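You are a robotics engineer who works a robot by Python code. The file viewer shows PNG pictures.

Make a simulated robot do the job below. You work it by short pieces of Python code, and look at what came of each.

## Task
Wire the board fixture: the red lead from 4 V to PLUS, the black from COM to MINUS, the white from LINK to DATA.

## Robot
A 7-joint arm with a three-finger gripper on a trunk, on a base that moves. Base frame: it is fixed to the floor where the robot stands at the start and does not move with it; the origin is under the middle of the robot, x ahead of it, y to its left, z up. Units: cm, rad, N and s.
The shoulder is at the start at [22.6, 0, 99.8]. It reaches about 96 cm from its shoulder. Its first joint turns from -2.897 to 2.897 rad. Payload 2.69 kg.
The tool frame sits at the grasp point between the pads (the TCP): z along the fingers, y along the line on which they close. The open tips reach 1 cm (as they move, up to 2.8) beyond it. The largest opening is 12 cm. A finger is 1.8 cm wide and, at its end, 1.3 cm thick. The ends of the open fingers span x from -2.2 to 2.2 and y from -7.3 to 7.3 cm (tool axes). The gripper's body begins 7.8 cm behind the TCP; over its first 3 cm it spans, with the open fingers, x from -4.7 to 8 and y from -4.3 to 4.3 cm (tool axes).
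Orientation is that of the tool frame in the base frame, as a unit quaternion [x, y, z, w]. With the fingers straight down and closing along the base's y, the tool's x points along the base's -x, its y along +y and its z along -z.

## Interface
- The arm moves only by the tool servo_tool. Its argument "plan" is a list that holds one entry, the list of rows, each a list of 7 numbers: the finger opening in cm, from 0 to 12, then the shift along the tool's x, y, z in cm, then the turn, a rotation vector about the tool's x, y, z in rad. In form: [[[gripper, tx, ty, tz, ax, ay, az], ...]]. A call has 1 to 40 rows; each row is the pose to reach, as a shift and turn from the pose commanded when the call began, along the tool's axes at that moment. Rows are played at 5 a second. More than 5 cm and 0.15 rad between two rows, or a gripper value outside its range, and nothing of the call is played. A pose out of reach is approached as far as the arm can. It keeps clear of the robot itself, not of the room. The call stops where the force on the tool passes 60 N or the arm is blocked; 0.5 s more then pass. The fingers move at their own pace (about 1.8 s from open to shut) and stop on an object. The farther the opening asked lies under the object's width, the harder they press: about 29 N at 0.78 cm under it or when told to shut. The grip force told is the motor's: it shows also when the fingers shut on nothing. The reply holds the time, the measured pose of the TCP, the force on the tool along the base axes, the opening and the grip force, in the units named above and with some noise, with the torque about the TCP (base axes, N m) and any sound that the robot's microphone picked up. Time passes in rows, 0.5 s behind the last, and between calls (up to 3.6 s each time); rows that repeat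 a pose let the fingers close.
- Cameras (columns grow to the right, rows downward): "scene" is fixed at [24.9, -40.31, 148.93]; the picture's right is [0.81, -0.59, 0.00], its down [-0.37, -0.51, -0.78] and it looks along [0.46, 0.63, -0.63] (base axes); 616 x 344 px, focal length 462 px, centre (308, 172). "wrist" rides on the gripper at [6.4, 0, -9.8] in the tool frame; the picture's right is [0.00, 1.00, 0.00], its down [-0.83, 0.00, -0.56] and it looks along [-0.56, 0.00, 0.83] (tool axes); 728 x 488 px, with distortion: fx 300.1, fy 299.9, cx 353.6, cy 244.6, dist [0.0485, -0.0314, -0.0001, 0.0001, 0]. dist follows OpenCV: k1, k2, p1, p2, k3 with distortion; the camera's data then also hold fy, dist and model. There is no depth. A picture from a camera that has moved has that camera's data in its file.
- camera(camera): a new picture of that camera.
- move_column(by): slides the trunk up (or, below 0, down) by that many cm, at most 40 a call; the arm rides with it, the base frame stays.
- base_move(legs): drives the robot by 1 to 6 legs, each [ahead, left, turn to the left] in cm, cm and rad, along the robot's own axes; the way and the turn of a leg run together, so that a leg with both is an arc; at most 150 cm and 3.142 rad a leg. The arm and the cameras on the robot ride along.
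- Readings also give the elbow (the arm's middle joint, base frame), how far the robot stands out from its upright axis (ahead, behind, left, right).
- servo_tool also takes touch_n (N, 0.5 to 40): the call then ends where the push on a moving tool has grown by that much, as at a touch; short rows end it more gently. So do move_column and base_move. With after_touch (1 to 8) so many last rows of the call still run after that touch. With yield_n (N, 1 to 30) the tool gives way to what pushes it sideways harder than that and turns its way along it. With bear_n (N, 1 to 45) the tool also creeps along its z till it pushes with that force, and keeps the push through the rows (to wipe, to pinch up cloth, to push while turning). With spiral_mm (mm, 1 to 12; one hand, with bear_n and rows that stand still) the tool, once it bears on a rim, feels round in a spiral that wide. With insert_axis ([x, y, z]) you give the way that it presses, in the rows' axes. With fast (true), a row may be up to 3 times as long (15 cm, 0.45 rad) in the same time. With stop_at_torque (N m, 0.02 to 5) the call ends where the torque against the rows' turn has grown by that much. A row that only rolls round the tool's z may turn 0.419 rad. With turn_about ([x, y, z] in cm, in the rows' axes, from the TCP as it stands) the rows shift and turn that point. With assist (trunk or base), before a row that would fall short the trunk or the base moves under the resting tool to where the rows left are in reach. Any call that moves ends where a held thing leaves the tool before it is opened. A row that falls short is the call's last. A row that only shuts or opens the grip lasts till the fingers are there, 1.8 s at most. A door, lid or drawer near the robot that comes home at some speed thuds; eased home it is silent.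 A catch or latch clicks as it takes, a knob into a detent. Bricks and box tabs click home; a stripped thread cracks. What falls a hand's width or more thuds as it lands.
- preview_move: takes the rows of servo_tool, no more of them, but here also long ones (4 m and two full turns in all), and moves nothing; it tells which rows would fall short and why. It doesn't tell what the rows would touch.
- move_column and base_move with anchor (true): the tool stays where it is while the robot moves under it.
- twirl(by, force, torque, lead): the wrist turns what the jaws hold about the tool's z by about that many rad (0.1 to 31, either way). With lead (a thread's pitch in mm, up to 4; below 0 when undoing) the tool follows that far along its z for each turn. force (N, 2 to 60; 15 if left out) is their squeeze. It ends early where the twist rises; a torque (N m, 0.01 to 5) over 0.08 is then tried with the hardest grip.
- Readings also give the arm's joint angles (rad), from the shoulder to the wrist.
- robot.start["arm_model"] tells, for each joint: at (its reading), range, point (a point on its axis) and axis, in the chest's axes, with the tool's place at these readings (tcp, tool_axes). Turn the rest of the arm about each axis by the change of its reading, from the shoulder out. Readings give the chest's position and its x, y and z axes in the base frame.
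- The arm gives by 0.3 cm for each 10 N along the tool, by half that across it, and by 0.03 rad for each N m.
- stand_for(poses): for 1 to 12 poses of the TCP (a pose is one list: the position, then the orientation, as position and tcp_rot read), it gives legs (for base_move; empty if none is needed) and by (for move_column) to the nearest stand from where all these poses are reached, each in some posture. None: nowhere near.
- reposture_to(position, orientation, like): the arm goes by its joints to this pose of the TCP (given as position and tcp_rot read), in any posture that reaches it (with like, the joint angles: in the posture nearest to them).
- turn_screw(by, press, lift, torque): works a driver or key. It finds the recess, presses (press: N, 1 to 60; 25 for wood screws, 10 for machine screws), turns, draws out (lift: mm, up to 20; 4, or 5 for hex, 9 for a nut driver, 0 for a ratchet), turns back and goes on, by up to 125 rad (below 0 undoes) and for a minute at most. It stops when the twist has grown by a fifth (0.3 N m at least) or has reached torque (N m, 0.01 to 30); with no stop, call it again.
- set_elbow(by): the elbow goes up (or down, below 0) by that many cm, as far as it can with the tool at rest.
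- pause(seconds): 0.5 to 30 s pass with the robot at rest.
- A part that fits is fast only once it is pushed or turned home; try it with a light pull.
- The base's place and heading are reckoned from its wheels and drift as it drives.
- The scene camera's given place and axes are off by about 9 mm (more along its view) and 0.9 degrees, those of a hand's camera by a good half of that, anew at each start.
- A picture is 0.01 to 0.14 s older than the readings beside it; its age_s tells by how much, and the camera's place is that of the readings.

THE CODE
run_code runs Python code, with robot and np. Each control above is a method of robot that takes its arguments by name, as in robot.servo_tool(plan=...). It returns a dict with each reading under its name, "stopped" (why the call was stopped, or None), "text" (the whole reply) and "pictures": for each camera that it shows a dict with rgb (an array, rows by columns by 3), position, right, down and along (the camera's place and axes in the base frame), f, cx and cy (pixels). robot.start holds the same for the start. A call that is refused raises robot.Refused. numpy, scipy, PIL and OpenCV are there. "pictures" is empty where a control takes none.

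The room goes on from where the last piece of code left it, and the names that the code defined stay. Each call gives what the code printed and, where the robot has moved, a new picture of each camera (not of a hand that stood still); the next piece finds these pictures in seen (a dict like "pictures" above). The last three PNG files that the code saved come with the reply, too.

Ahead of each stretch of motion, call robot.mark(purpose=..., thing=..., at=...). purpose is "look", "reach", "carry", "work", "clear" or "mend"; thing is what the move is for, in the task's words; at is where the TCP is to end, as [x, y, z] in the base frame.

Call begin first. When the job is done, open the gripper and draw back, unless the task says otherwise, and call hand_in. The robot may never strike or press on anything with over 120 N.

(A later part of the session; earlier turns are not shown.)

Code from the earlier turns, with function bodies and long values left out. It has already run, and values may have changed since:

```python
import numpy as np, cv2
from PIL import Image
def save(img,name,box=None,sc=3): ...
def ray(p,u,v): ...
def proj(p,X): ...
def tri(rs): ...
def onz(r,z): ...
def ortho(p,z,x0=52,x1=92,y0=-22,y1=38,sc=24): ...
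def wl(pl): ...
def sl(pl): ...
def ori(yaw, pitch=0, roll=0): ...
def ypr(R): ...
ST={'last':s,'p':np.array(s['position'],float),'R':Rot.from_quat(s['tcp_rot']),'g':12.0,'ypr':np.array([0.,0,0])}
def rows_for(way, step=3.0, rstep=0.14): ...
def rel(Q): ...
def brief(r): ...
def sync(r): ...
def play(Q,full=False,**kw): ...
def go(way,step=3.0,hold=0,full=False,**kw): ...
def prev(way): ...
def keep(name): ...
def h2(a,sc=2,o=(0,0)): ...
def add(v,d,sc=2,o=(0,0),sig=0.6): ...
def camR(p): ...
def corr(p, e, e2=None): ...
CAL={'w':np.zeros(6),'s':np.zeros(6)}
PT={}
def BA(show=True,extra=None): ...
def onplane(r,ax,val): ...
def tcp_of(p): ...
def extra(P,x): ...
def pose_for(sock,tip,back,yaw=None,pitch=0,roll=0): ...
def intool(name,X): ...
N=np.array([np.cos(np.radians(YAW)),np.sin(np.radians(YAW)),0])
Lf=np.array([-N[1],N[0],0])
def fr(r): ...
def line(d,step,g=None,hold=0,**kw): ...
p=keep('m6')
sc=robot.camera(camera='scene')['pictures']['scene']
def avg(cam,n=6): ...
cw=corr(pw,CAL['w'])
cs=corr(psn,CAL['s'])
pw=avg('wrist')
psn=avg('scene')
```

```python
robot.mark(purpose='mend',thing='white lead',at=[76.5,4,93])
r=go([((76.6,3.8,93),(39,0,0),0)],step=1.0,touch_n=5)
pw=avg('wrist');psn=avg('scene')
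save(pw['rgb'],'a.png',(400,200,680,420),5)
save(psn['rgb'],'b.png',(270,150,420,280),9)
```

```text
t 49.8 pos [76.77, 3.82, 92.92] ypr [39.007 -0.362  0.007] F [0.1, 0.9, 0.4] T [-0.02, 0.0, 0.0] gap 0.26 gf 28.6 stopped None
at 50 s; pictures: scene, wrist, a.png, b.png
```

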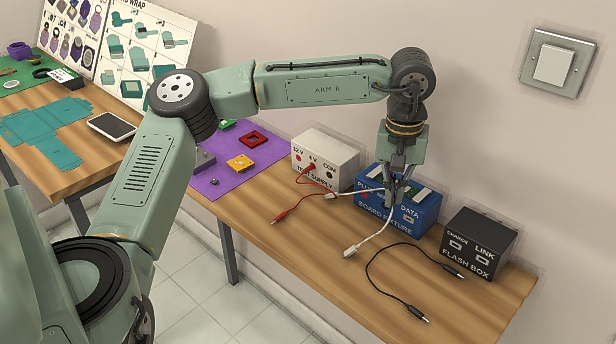

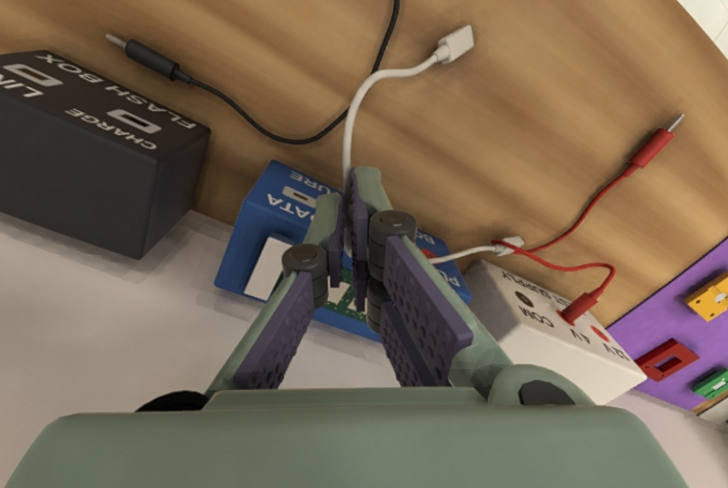

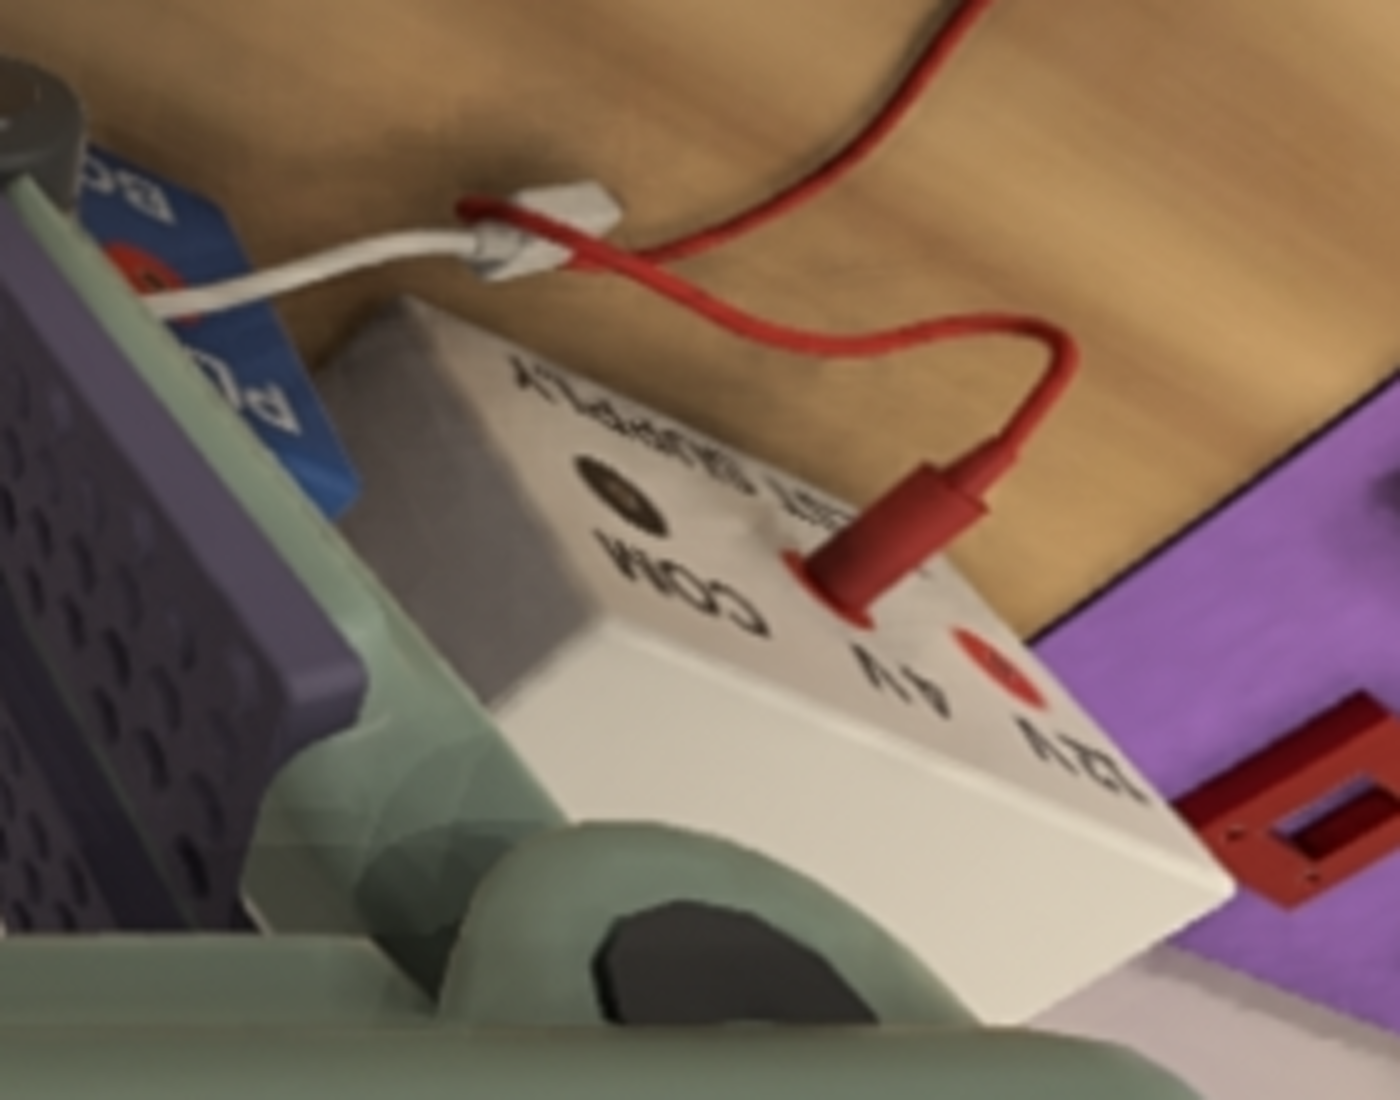

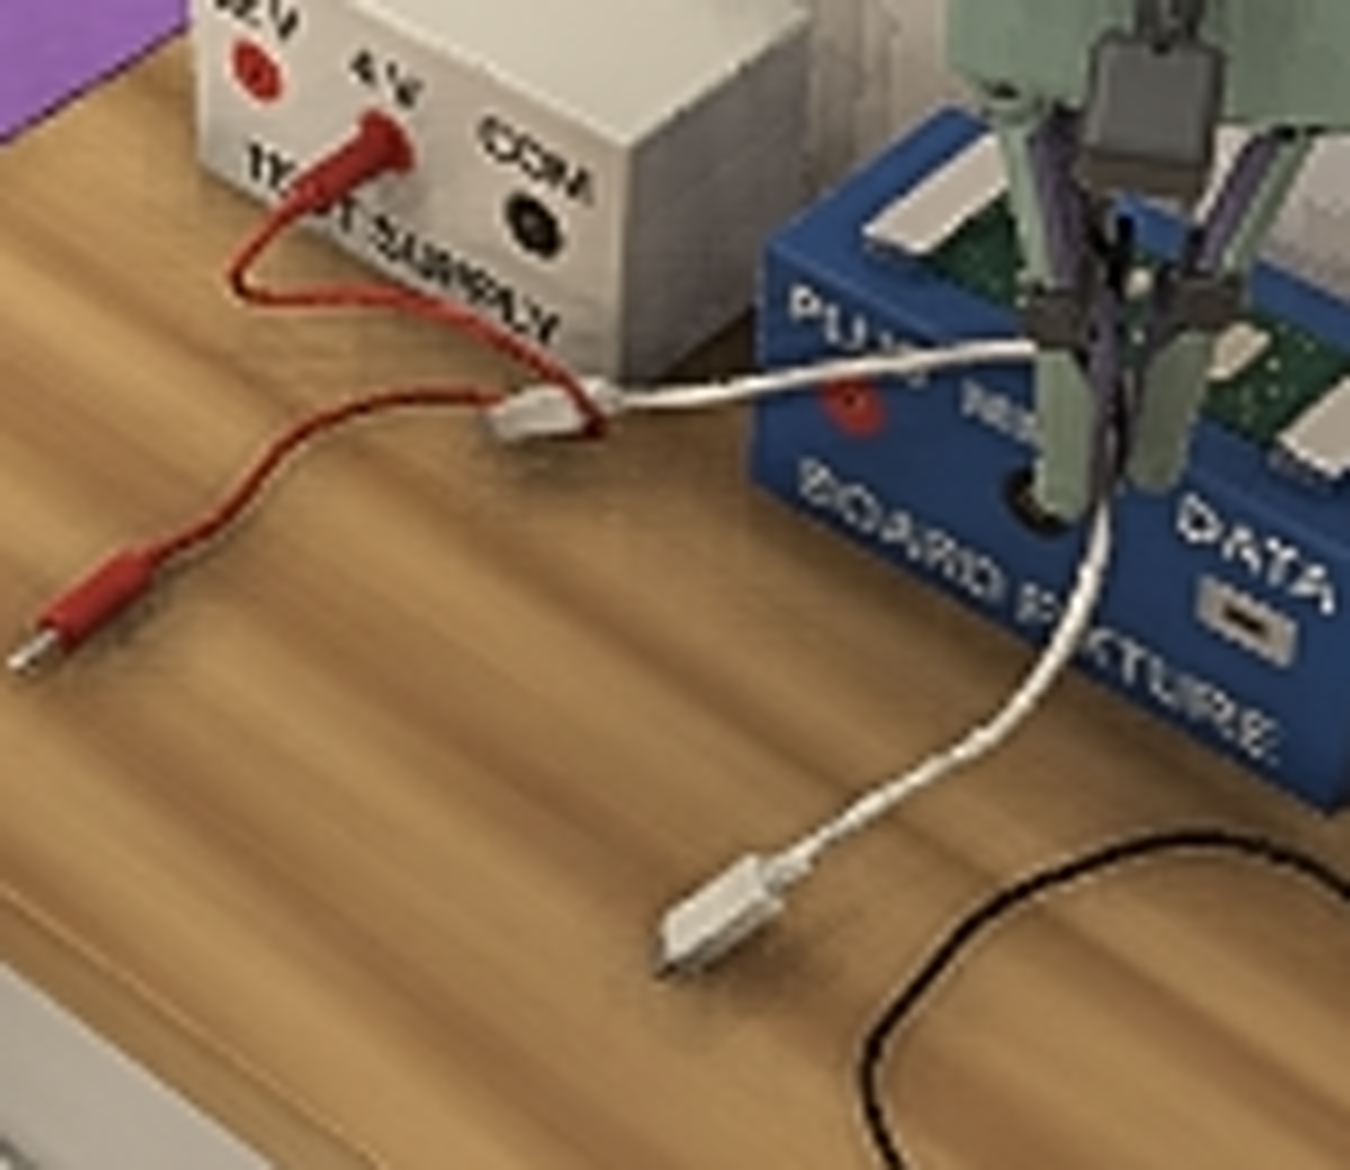

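```python
robot.mark(purpose='mend',thing='white lead',at=[76.8,4,99])
r=go([((76.8,4.0,99),(34,0,0),0)],step=1.0,touch_n=2.5)
pw=avg('wrist');psn=avg('scene')
save(pw['rgb'],'a.png',(380,160,660,380),5)
save(psn['rgb'],'b.png',(270,140,420,270),9)
```

```text
t 52.9 pos [76.89, 4.08, 99.02] ypr [33.826 -0.     0.   ] F [-0.2, 1.0, -0.9] T [0.03, -0.01, -0.02] gap 0.26 gf 29.2 stopped None
at 57 s; pictures: scene, wrist, a.png, b.png
```

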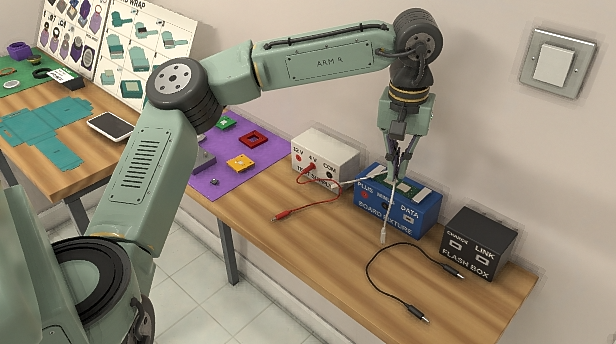

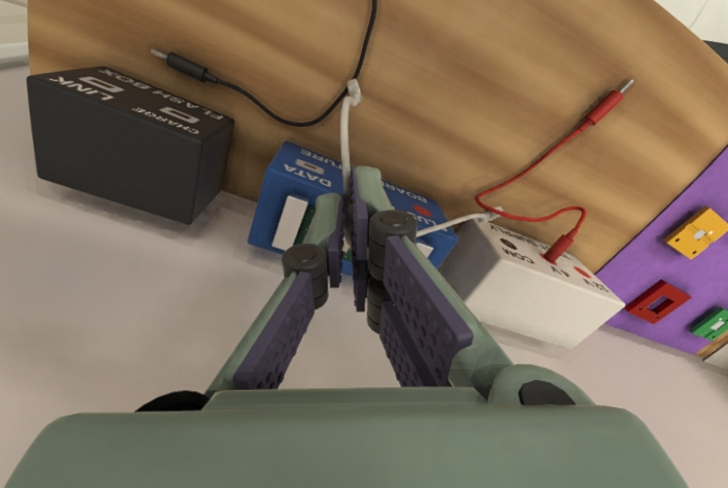

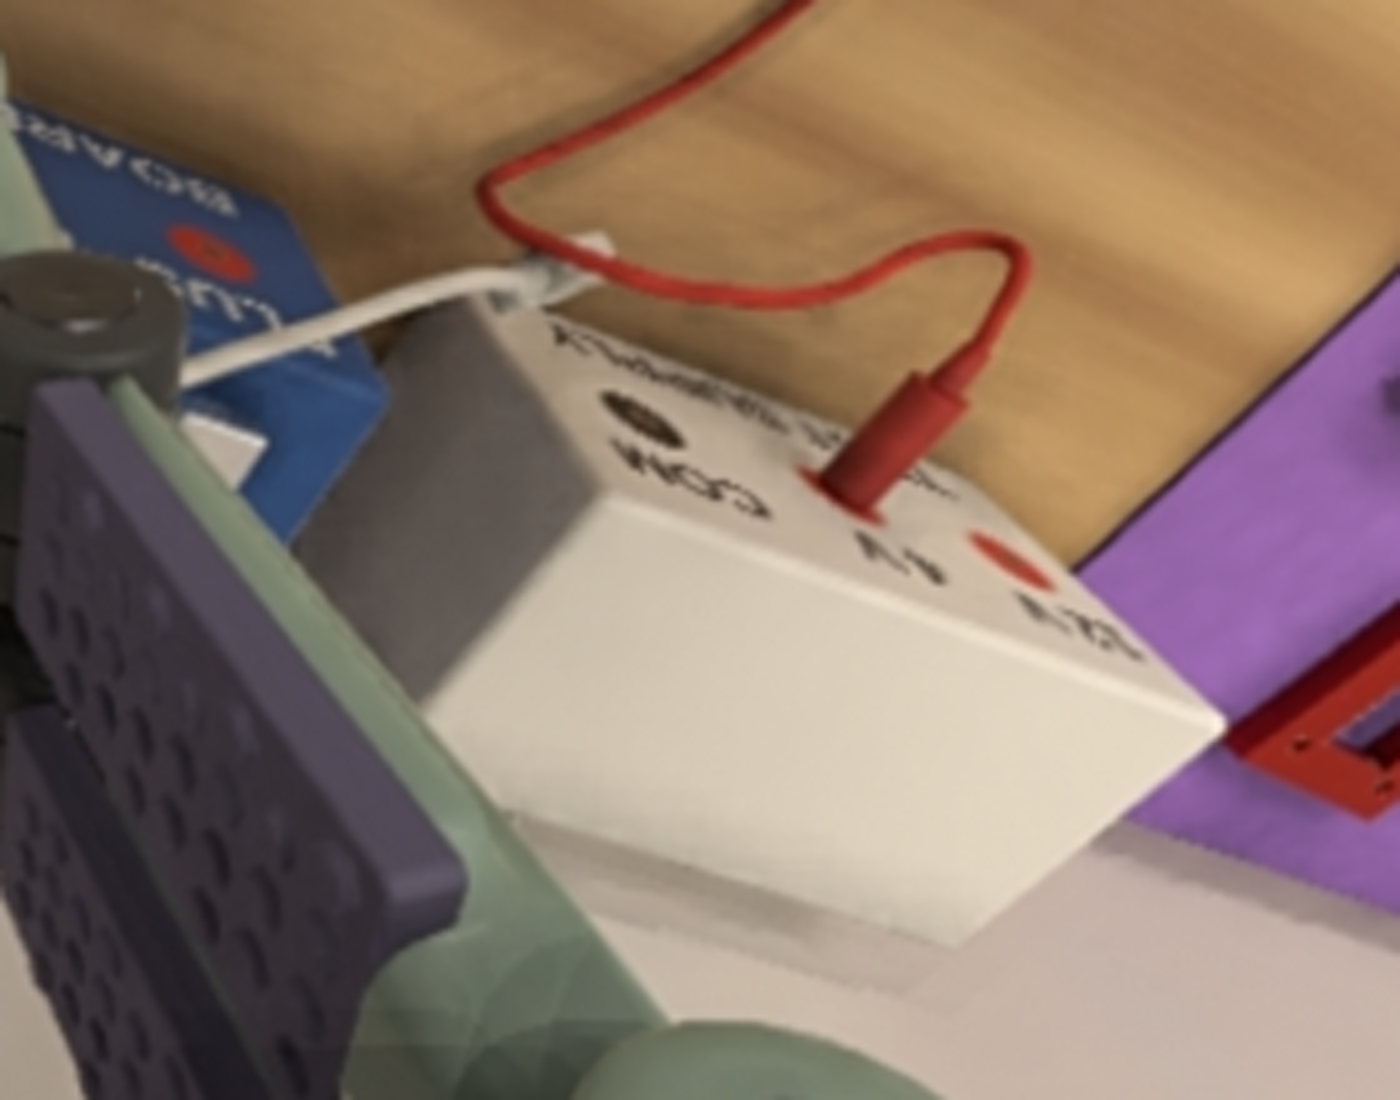

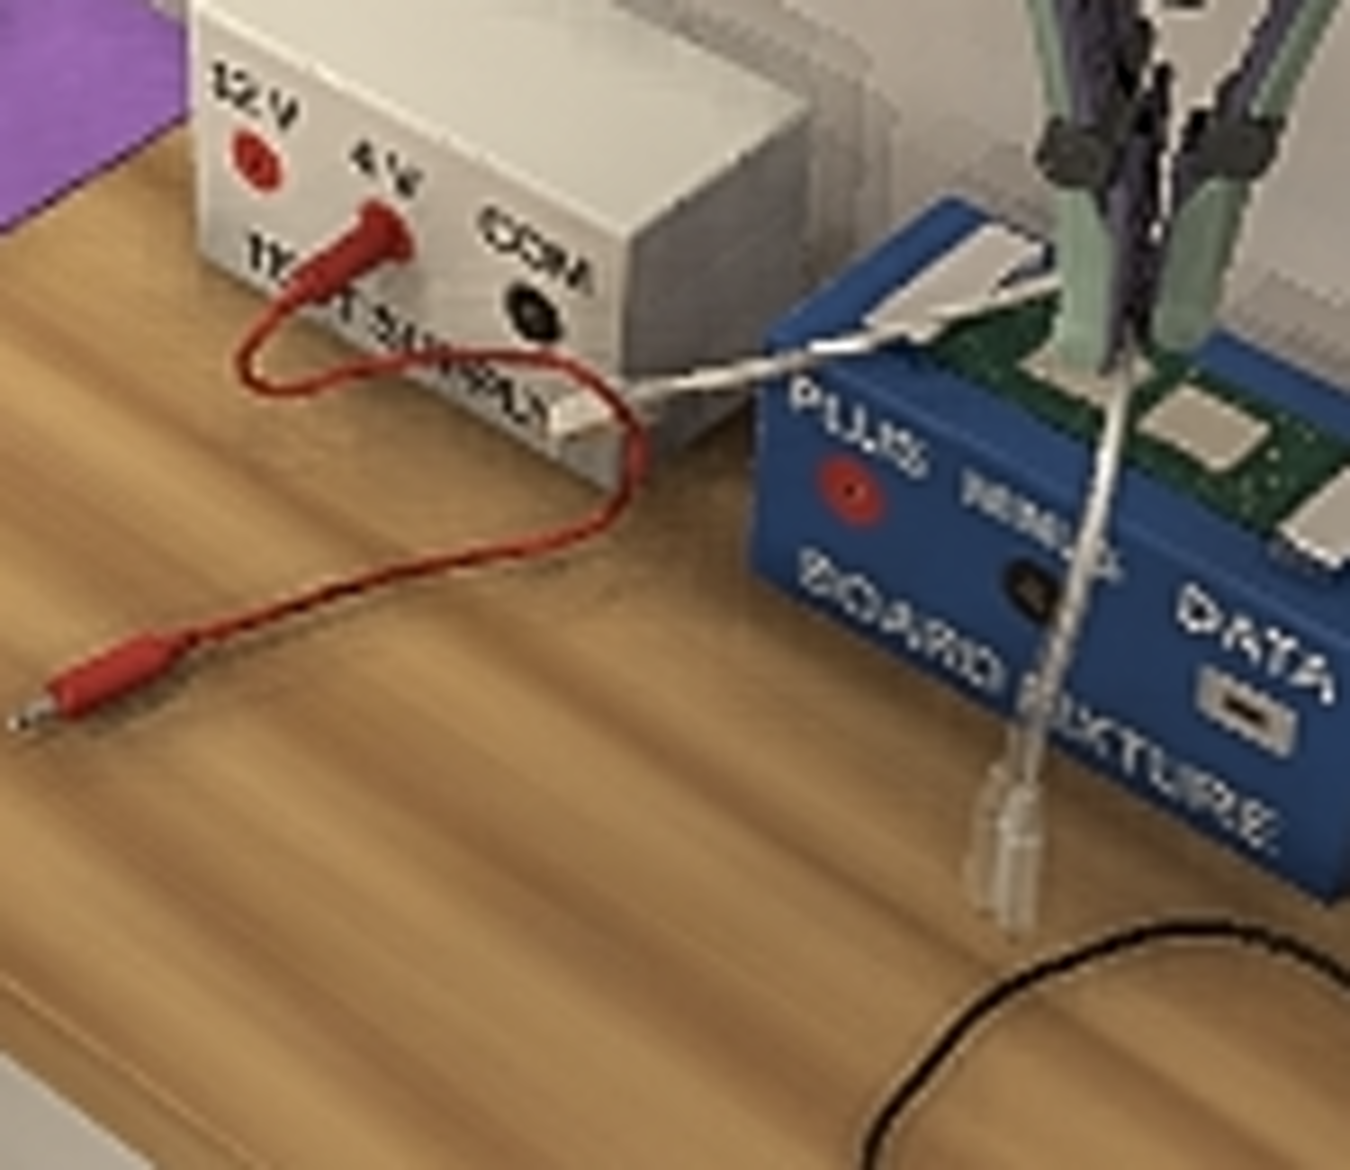

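```python
robot.mark(purpose='mend',thing='white lead',at=[75.5,2.5,103.5])
r=go([((75.8,2.5,103.5),(15,0,0),0)],step=1.0,touch_n=2.5)
pw=avg('wrist',2);psn=avg('scene',2)
save(pw['rgb'],'a.png',(280,40,660,380),4)
save(psn['rgb'],'b.png',(260,120,430,280),8)
```

```text
t 59.5 pos [75.83, 2.52, 103.52] ypr [15.174  0.114 -0.015] F [-0.4, -0.5, -0.9] T [0.0, 0.02, 0.0] gap 0.26 gf 28.9 stopped None
at 62 s; pictures: scene, wrist, a.png, b.png
```

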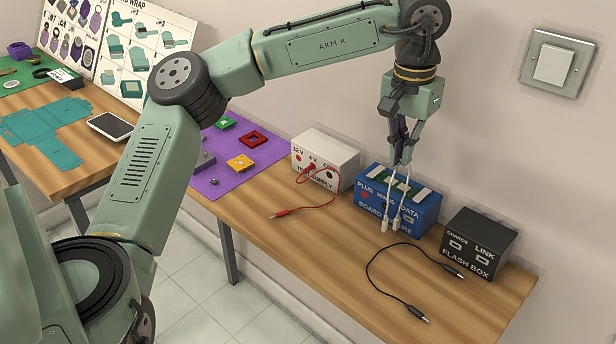

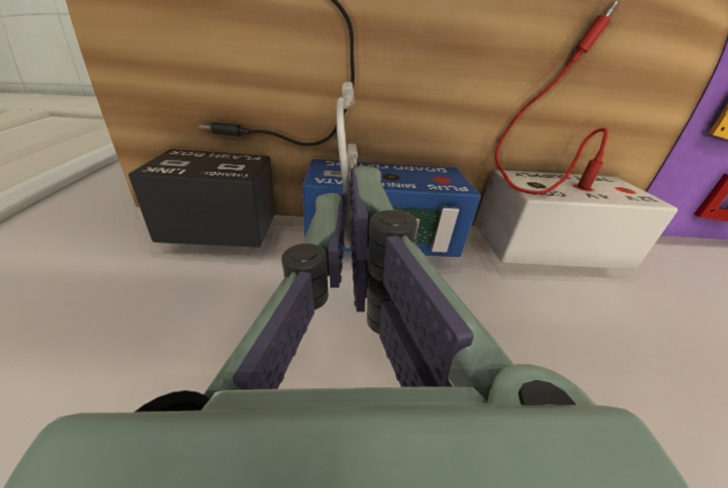

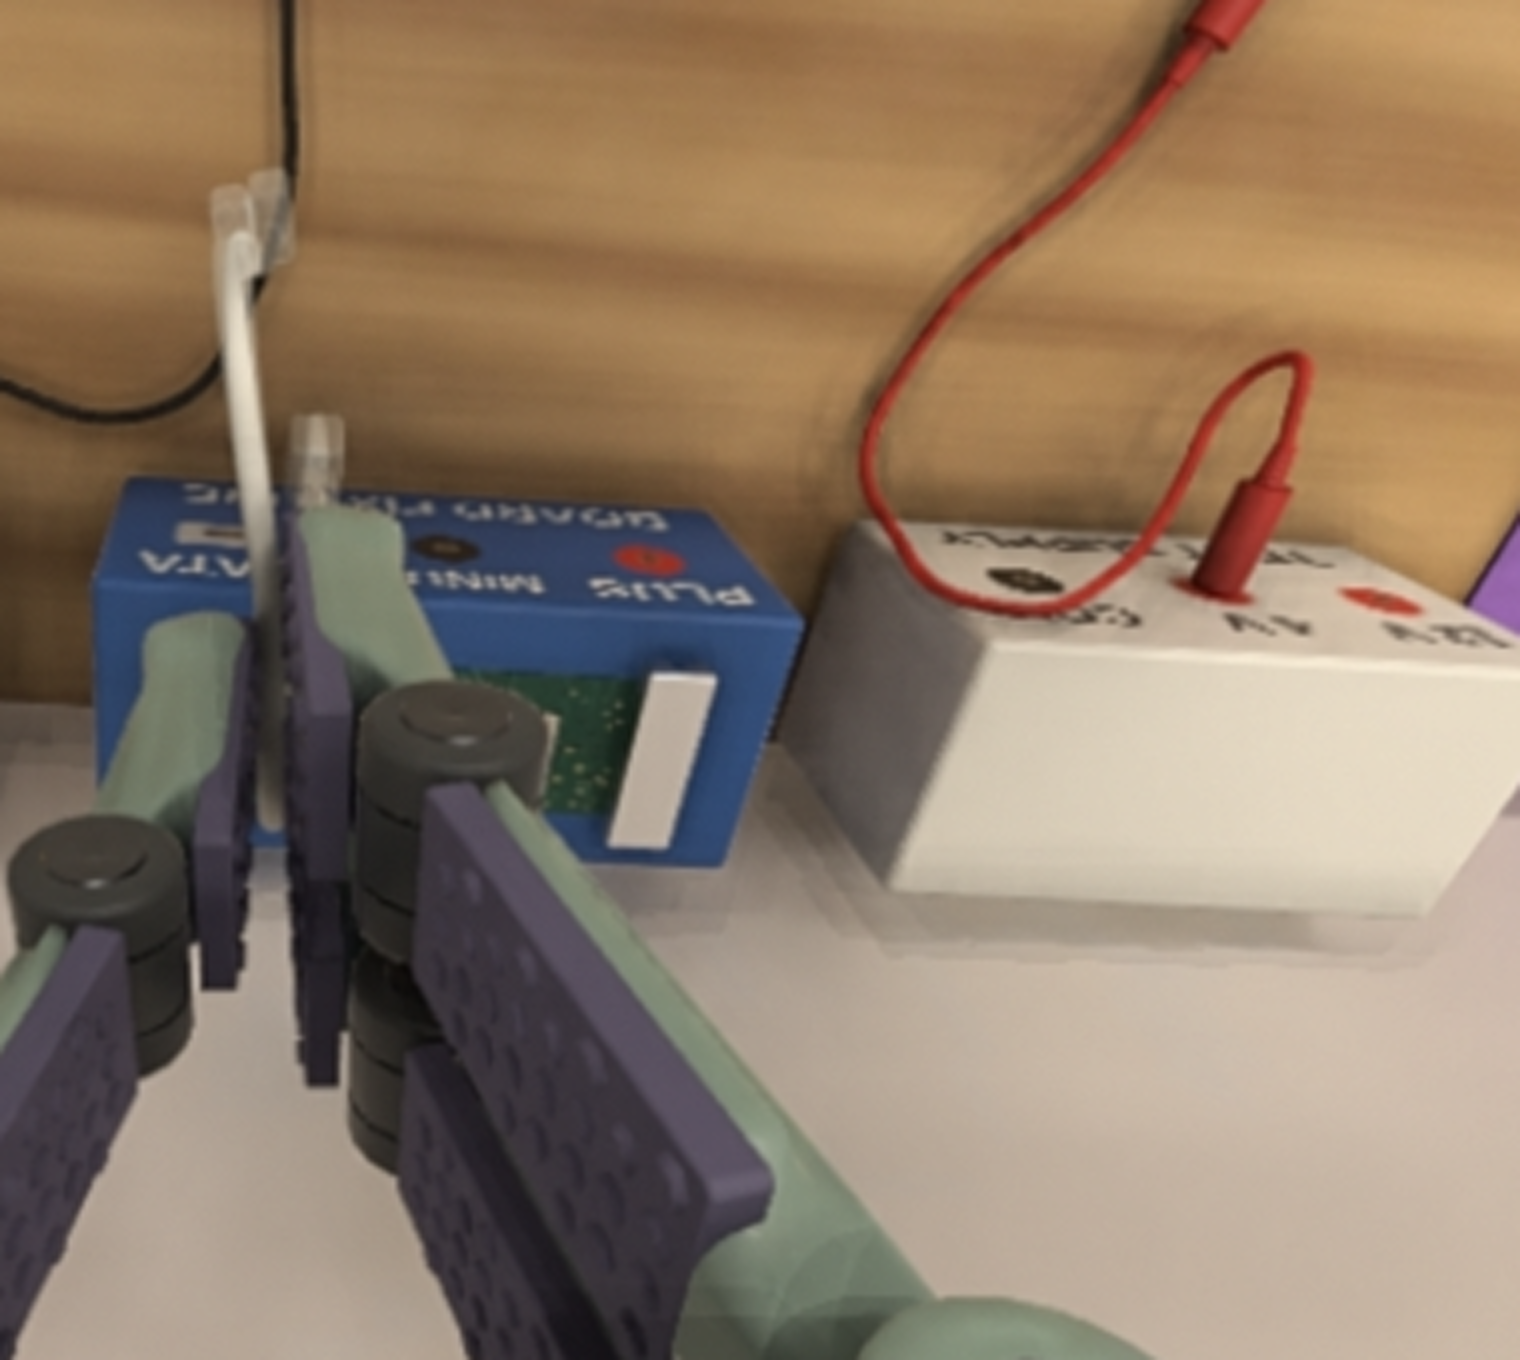

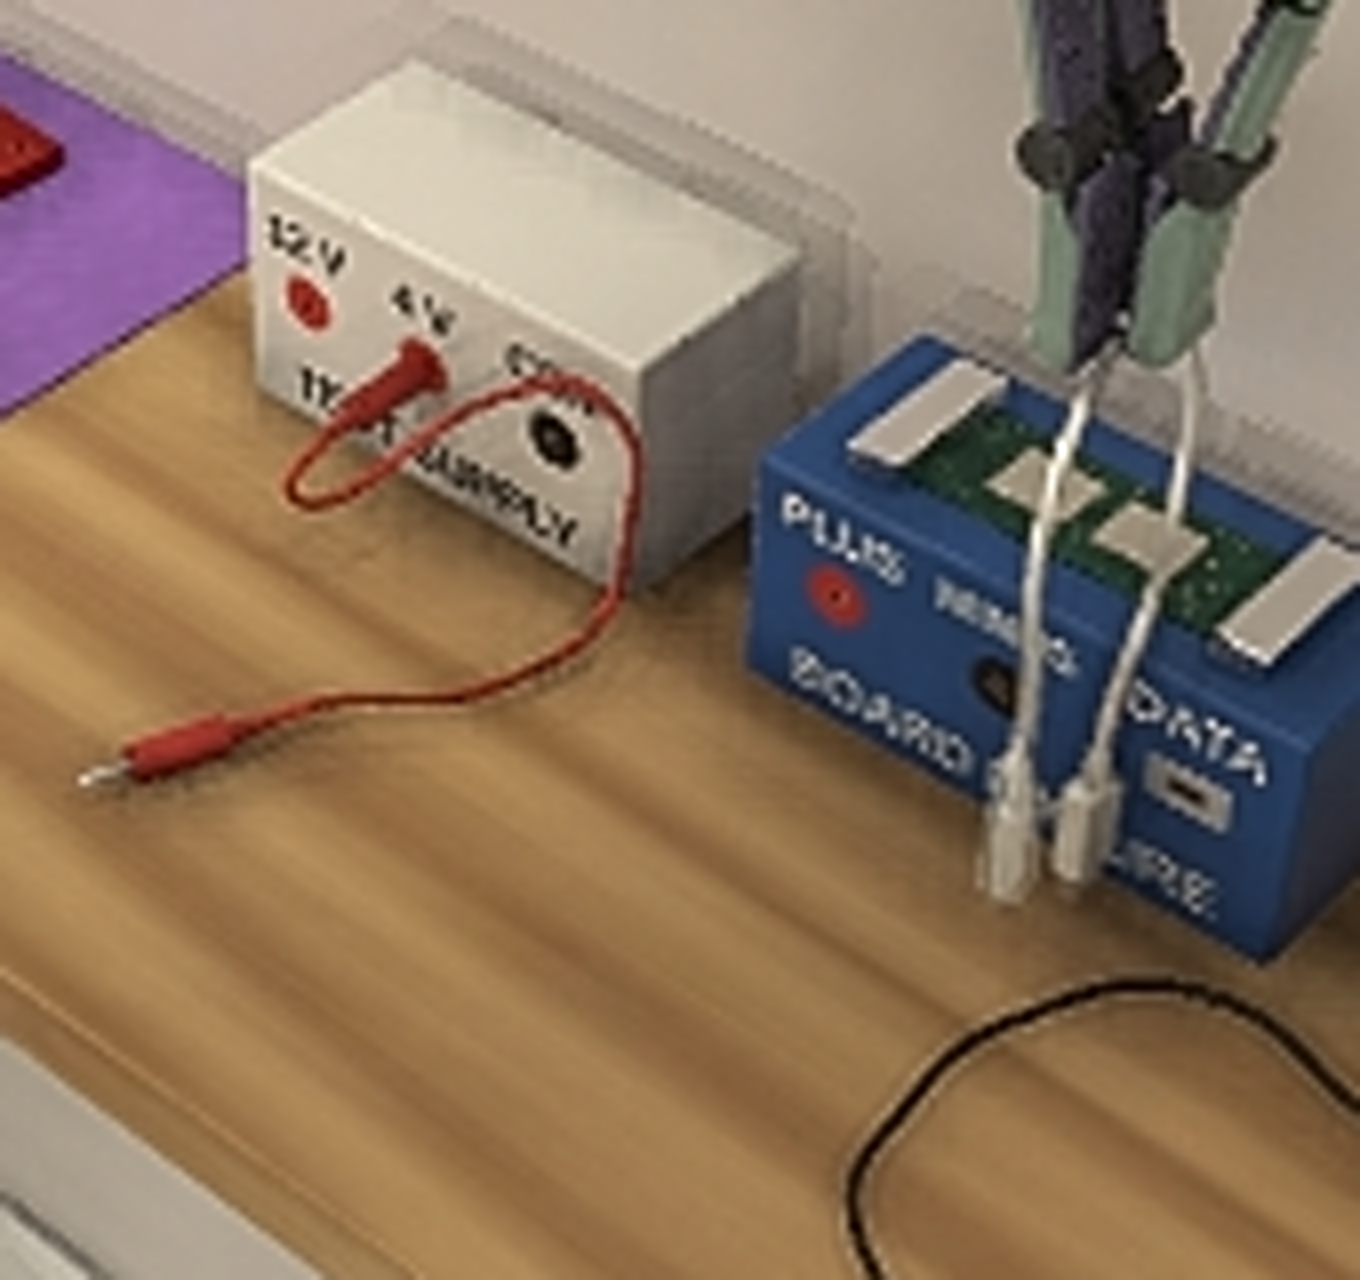

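```python
U0=float(np.mean([PT[k]@N for k in ('12V','4V','COM','PLUS','MINUS','DATA','CHARGE','LINK')]))
def uw(X): X=np.array(X);return np.array([U0-X@N,X@Lf,X[2]])
def xyz(u,w,z): return (U0-u)*N+w*Lf+np.array([0,0,z])
pw=robot.camera(camera='wrist')['pictures']['wrist'];psn=robot.camera(camera='scene')['pictures']['scene']
cw=corr(pw,CAL['w']);cs=corr(psn,CAL['s'])
for k,(a,b) in {'A':((1010,895),(250,185)),'B':((1075,880),(318,418))}.items():
    X,e=tri([ray(cs,*h2(a,8,(260,120))),ray(cw,*h2(b,4,(280,40)))]);print(k,uw(X),e)
print('tcp',uw(ST['p']))
for k in ('4V','COM','PLUS','MINUS','DATA','CHARGE','LINK','kA tip','kB tip','flBL','fixBR'): print(k,uw(PT[k]))
def bench(p,z,u0=-3,u1=25,w0=-41,w1=19,sc=24):
    us=np.arange(u0,u1,1/sc);ws=np.arange(w1,w0,-1/sc)
    Wg,Ug=np.meshgrid(ws,us)
    P=(U0-Ug.ravel())[:,None]*N+Wg.ravel()[:,None]*Lf+np.array([0,0,z])
    uv=proj(p,P);d=P-p['position'];bad=(np.hypot(d@p['right'],d@p['down'])>1.65*(d@p['along']));uv[bad]=-9
    uv=uv.reshape(Ug.shape+(2,)).astype(np.float32)
    im=np.ascontiguousarray(cv2.remap(p['rgb'],uv[...,0],uv[...,1],cv2.INTER_CUBIC))
    st=5 if sc<60 else 1
    for u in range(int(np.ceil(u0/st)*st),int(u1)+1,st):
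        r=int((u-u0)*sc);cv2.putText(im,str(u),(2,r+4),0,.45,(0,255,255),1)
        for w in range(int(np.ceil(w0/st)*st),int(w1)+1,st): cv2.drawMarker(im,(int((w1-w)*sc),r),(0,255,255),cv2.MARKER_CROSS,6,1)
    for w in range(int(np.ceil(w0/st)*st),int(w1)+1,st): cv2.putText(im,str(w),(int((w1-w)*sc)-8,14),0,.45,(0,255,255),1)
    return im
Image.fromarray(bench(cs,80.3)).save('a.png')
```

```text
A [  8.142 -13.229  86.97 ] [0.14, 0.14]
B [  2.241 -11.413  81.763] [0.33, 0.33]
tcp [  4.492 -12.419 103.5  ]
4V [ 0.094 12.53  84.417]
COM [ 0.039  7.578 84.378]
PLUS [-0.051 -2.325 84.352]
MINUS [-0.012 -7.597 84.418]
DATA [ -0.005 -13.307  84.453]
CHARGE [ -0.052 -23.638  84.46 ]
LINK [  0.001 -29.077  84.544]
kA tip [  2.5   -27.621  80.582]
kB tip [ 15.007 -27.874  80.522]
flBL [ -0.3   -20.979  80.067]
fixBR [ -0.123 -16.158  80.271]
at 65 s; pictures: a.png
```

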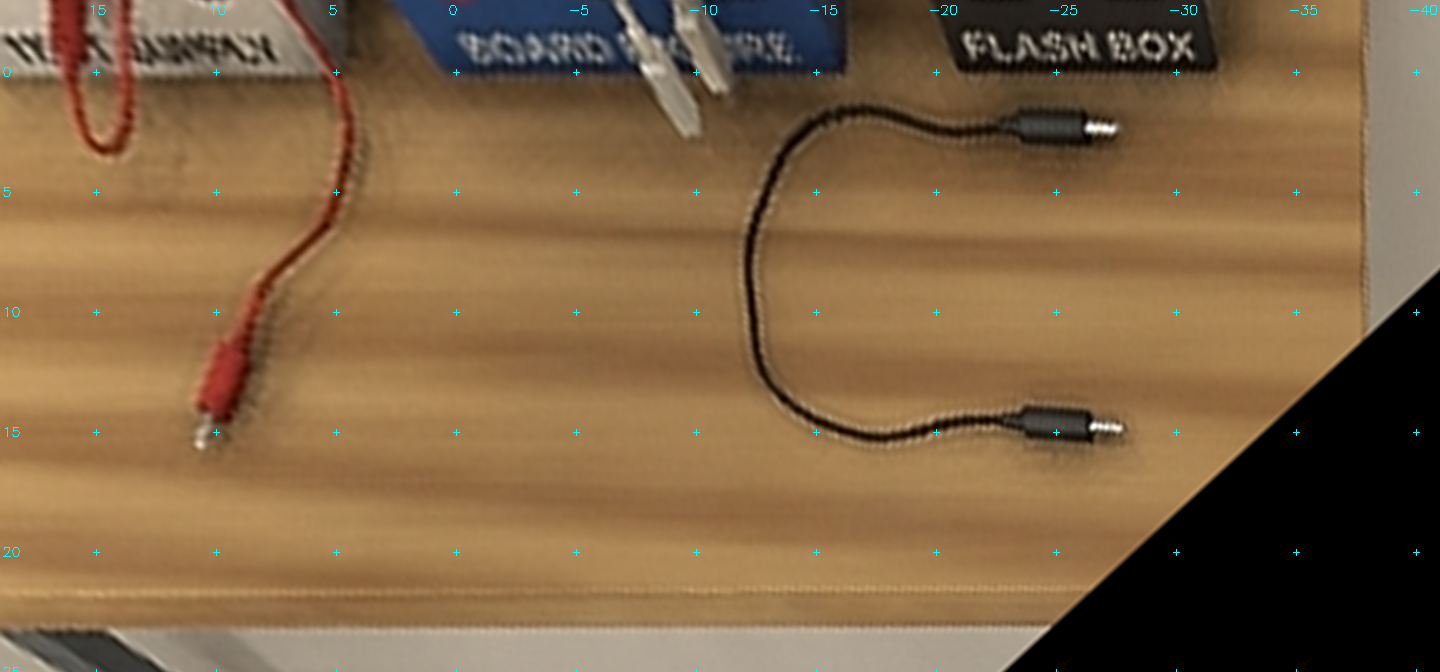

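```python
robot.mark(purpose='mend',thing='white lead',at=[float(x) for x in xyz(8.8,1.0,82.8)])
def smooth(way,n):
    Q=rows_for(way,0.3);m=len(Q);Q=np.vstack([np.r_[ST['p'],ST['ypr'],ST['g']],Q])
    t=np.linspace(0,1,n+1)[1:];s_=(10*t**3-15*t**4+6*t**5)*m
    return np.array([np.interp(s_,np.arange(m+1),Q[:,j]) for j in range(7)]).T
Q=smooth([(xyz(17.5,-12.5,103.3),(-22,0,0),0),(xyz(19.0,-11.6,101.3),(-28,0,0),0),(xyz(16.0,-7.8,97.6),(-28,0,0),0)],22)
r=play(Q)
pw=avg('wrist',1);psn=avg('scene',1)
save(psn['rgb'],'b.png',(260,150,450,330),7)
Image.fromarray(bench(corr(pw,CAL['w']),80.3)).save('a.png')
```

```text
t 69.8 pos [63.64, 4.82, 97.43] ypr [-28.017   0.361  -0.028] F [-0.3, 0.5, -1.0] T [0.03, -0.04, 0.01] gap 0.26 gf 29.1 stopped None
at 71 s; pictures: scene, wrist, b.png, a.png
```

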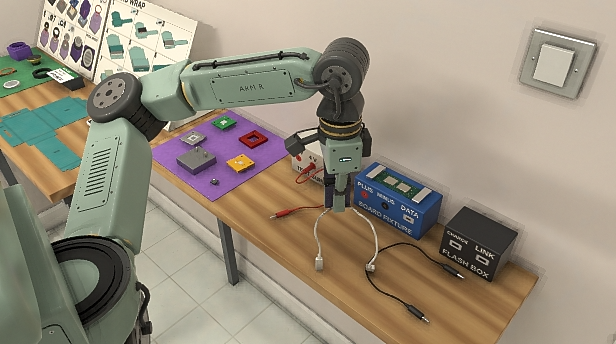

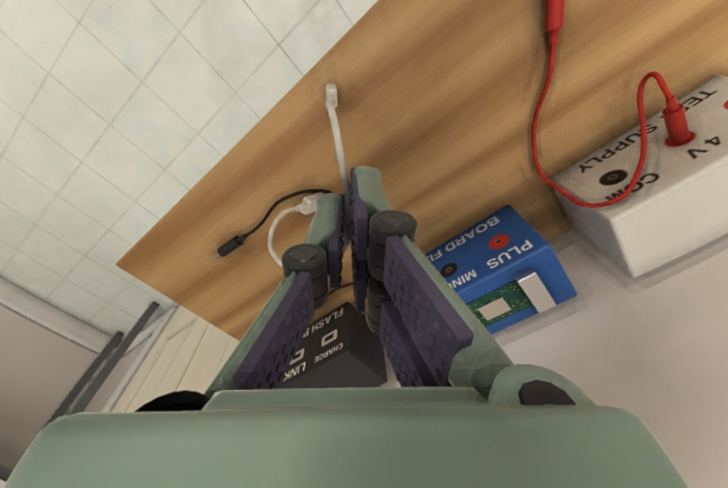

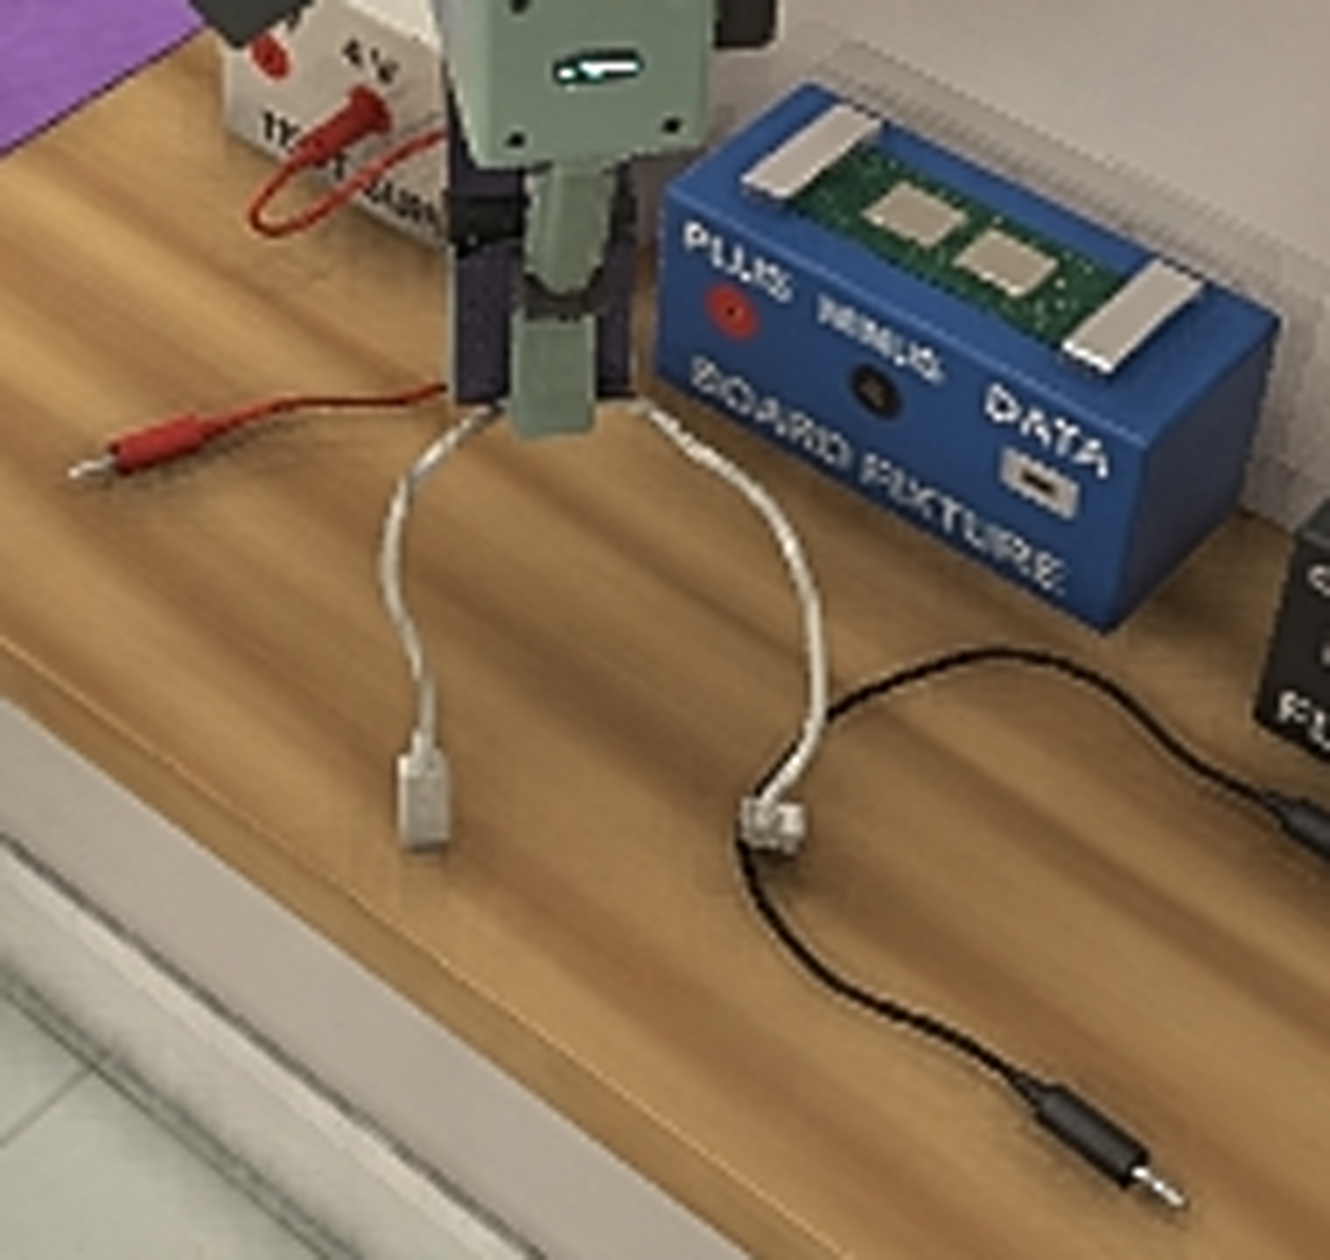

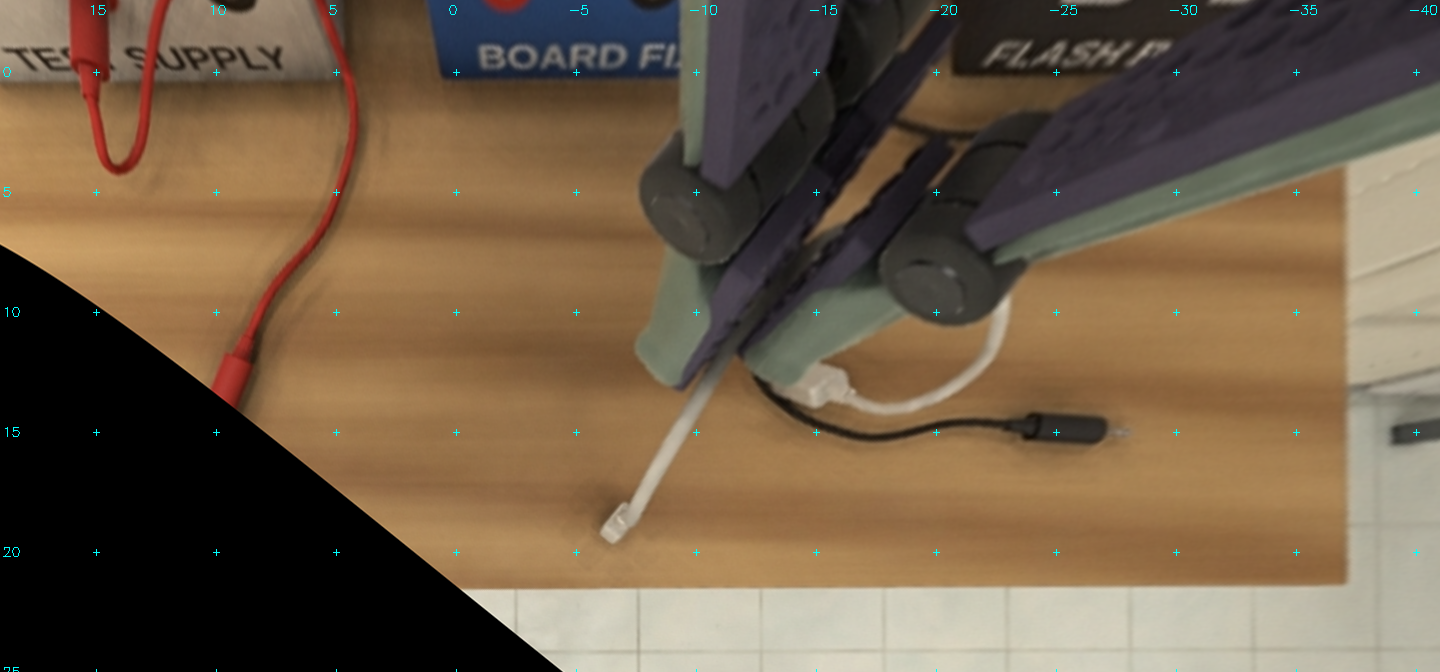

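```python
robot.mark(purpose='mend',thing='white lead',at=[float(x) for x in xyz(7.8,0.3,104.3)])
Q=smooth([(xyz(15.0,-8.5,104.0),(-28,0,0),0),(xyz(12,-5,105.3),(-28,0,0),0),(xyz(7.8,0.3,104.3),(-28,0,0),0)],20)
r=play(Q)
for i in range(3):
    pw=avg('wrist',1);psn=avg('scene',1)
    save(psn['rgb'],'abc'[i]+'.png',(260,120,450,300),5)
```

```text
t 75.8 pos [70.21, 14.39, 104.17] ypr [-28.017   0.361  -0.028] F [-0.5, 0.1, -0.7] T [0.02, -0.02, -0.02] gap 0.26 gf 29.4 stopped None
at 80 s; pictures: scene, wrist, a.png, b.png, c.png
```

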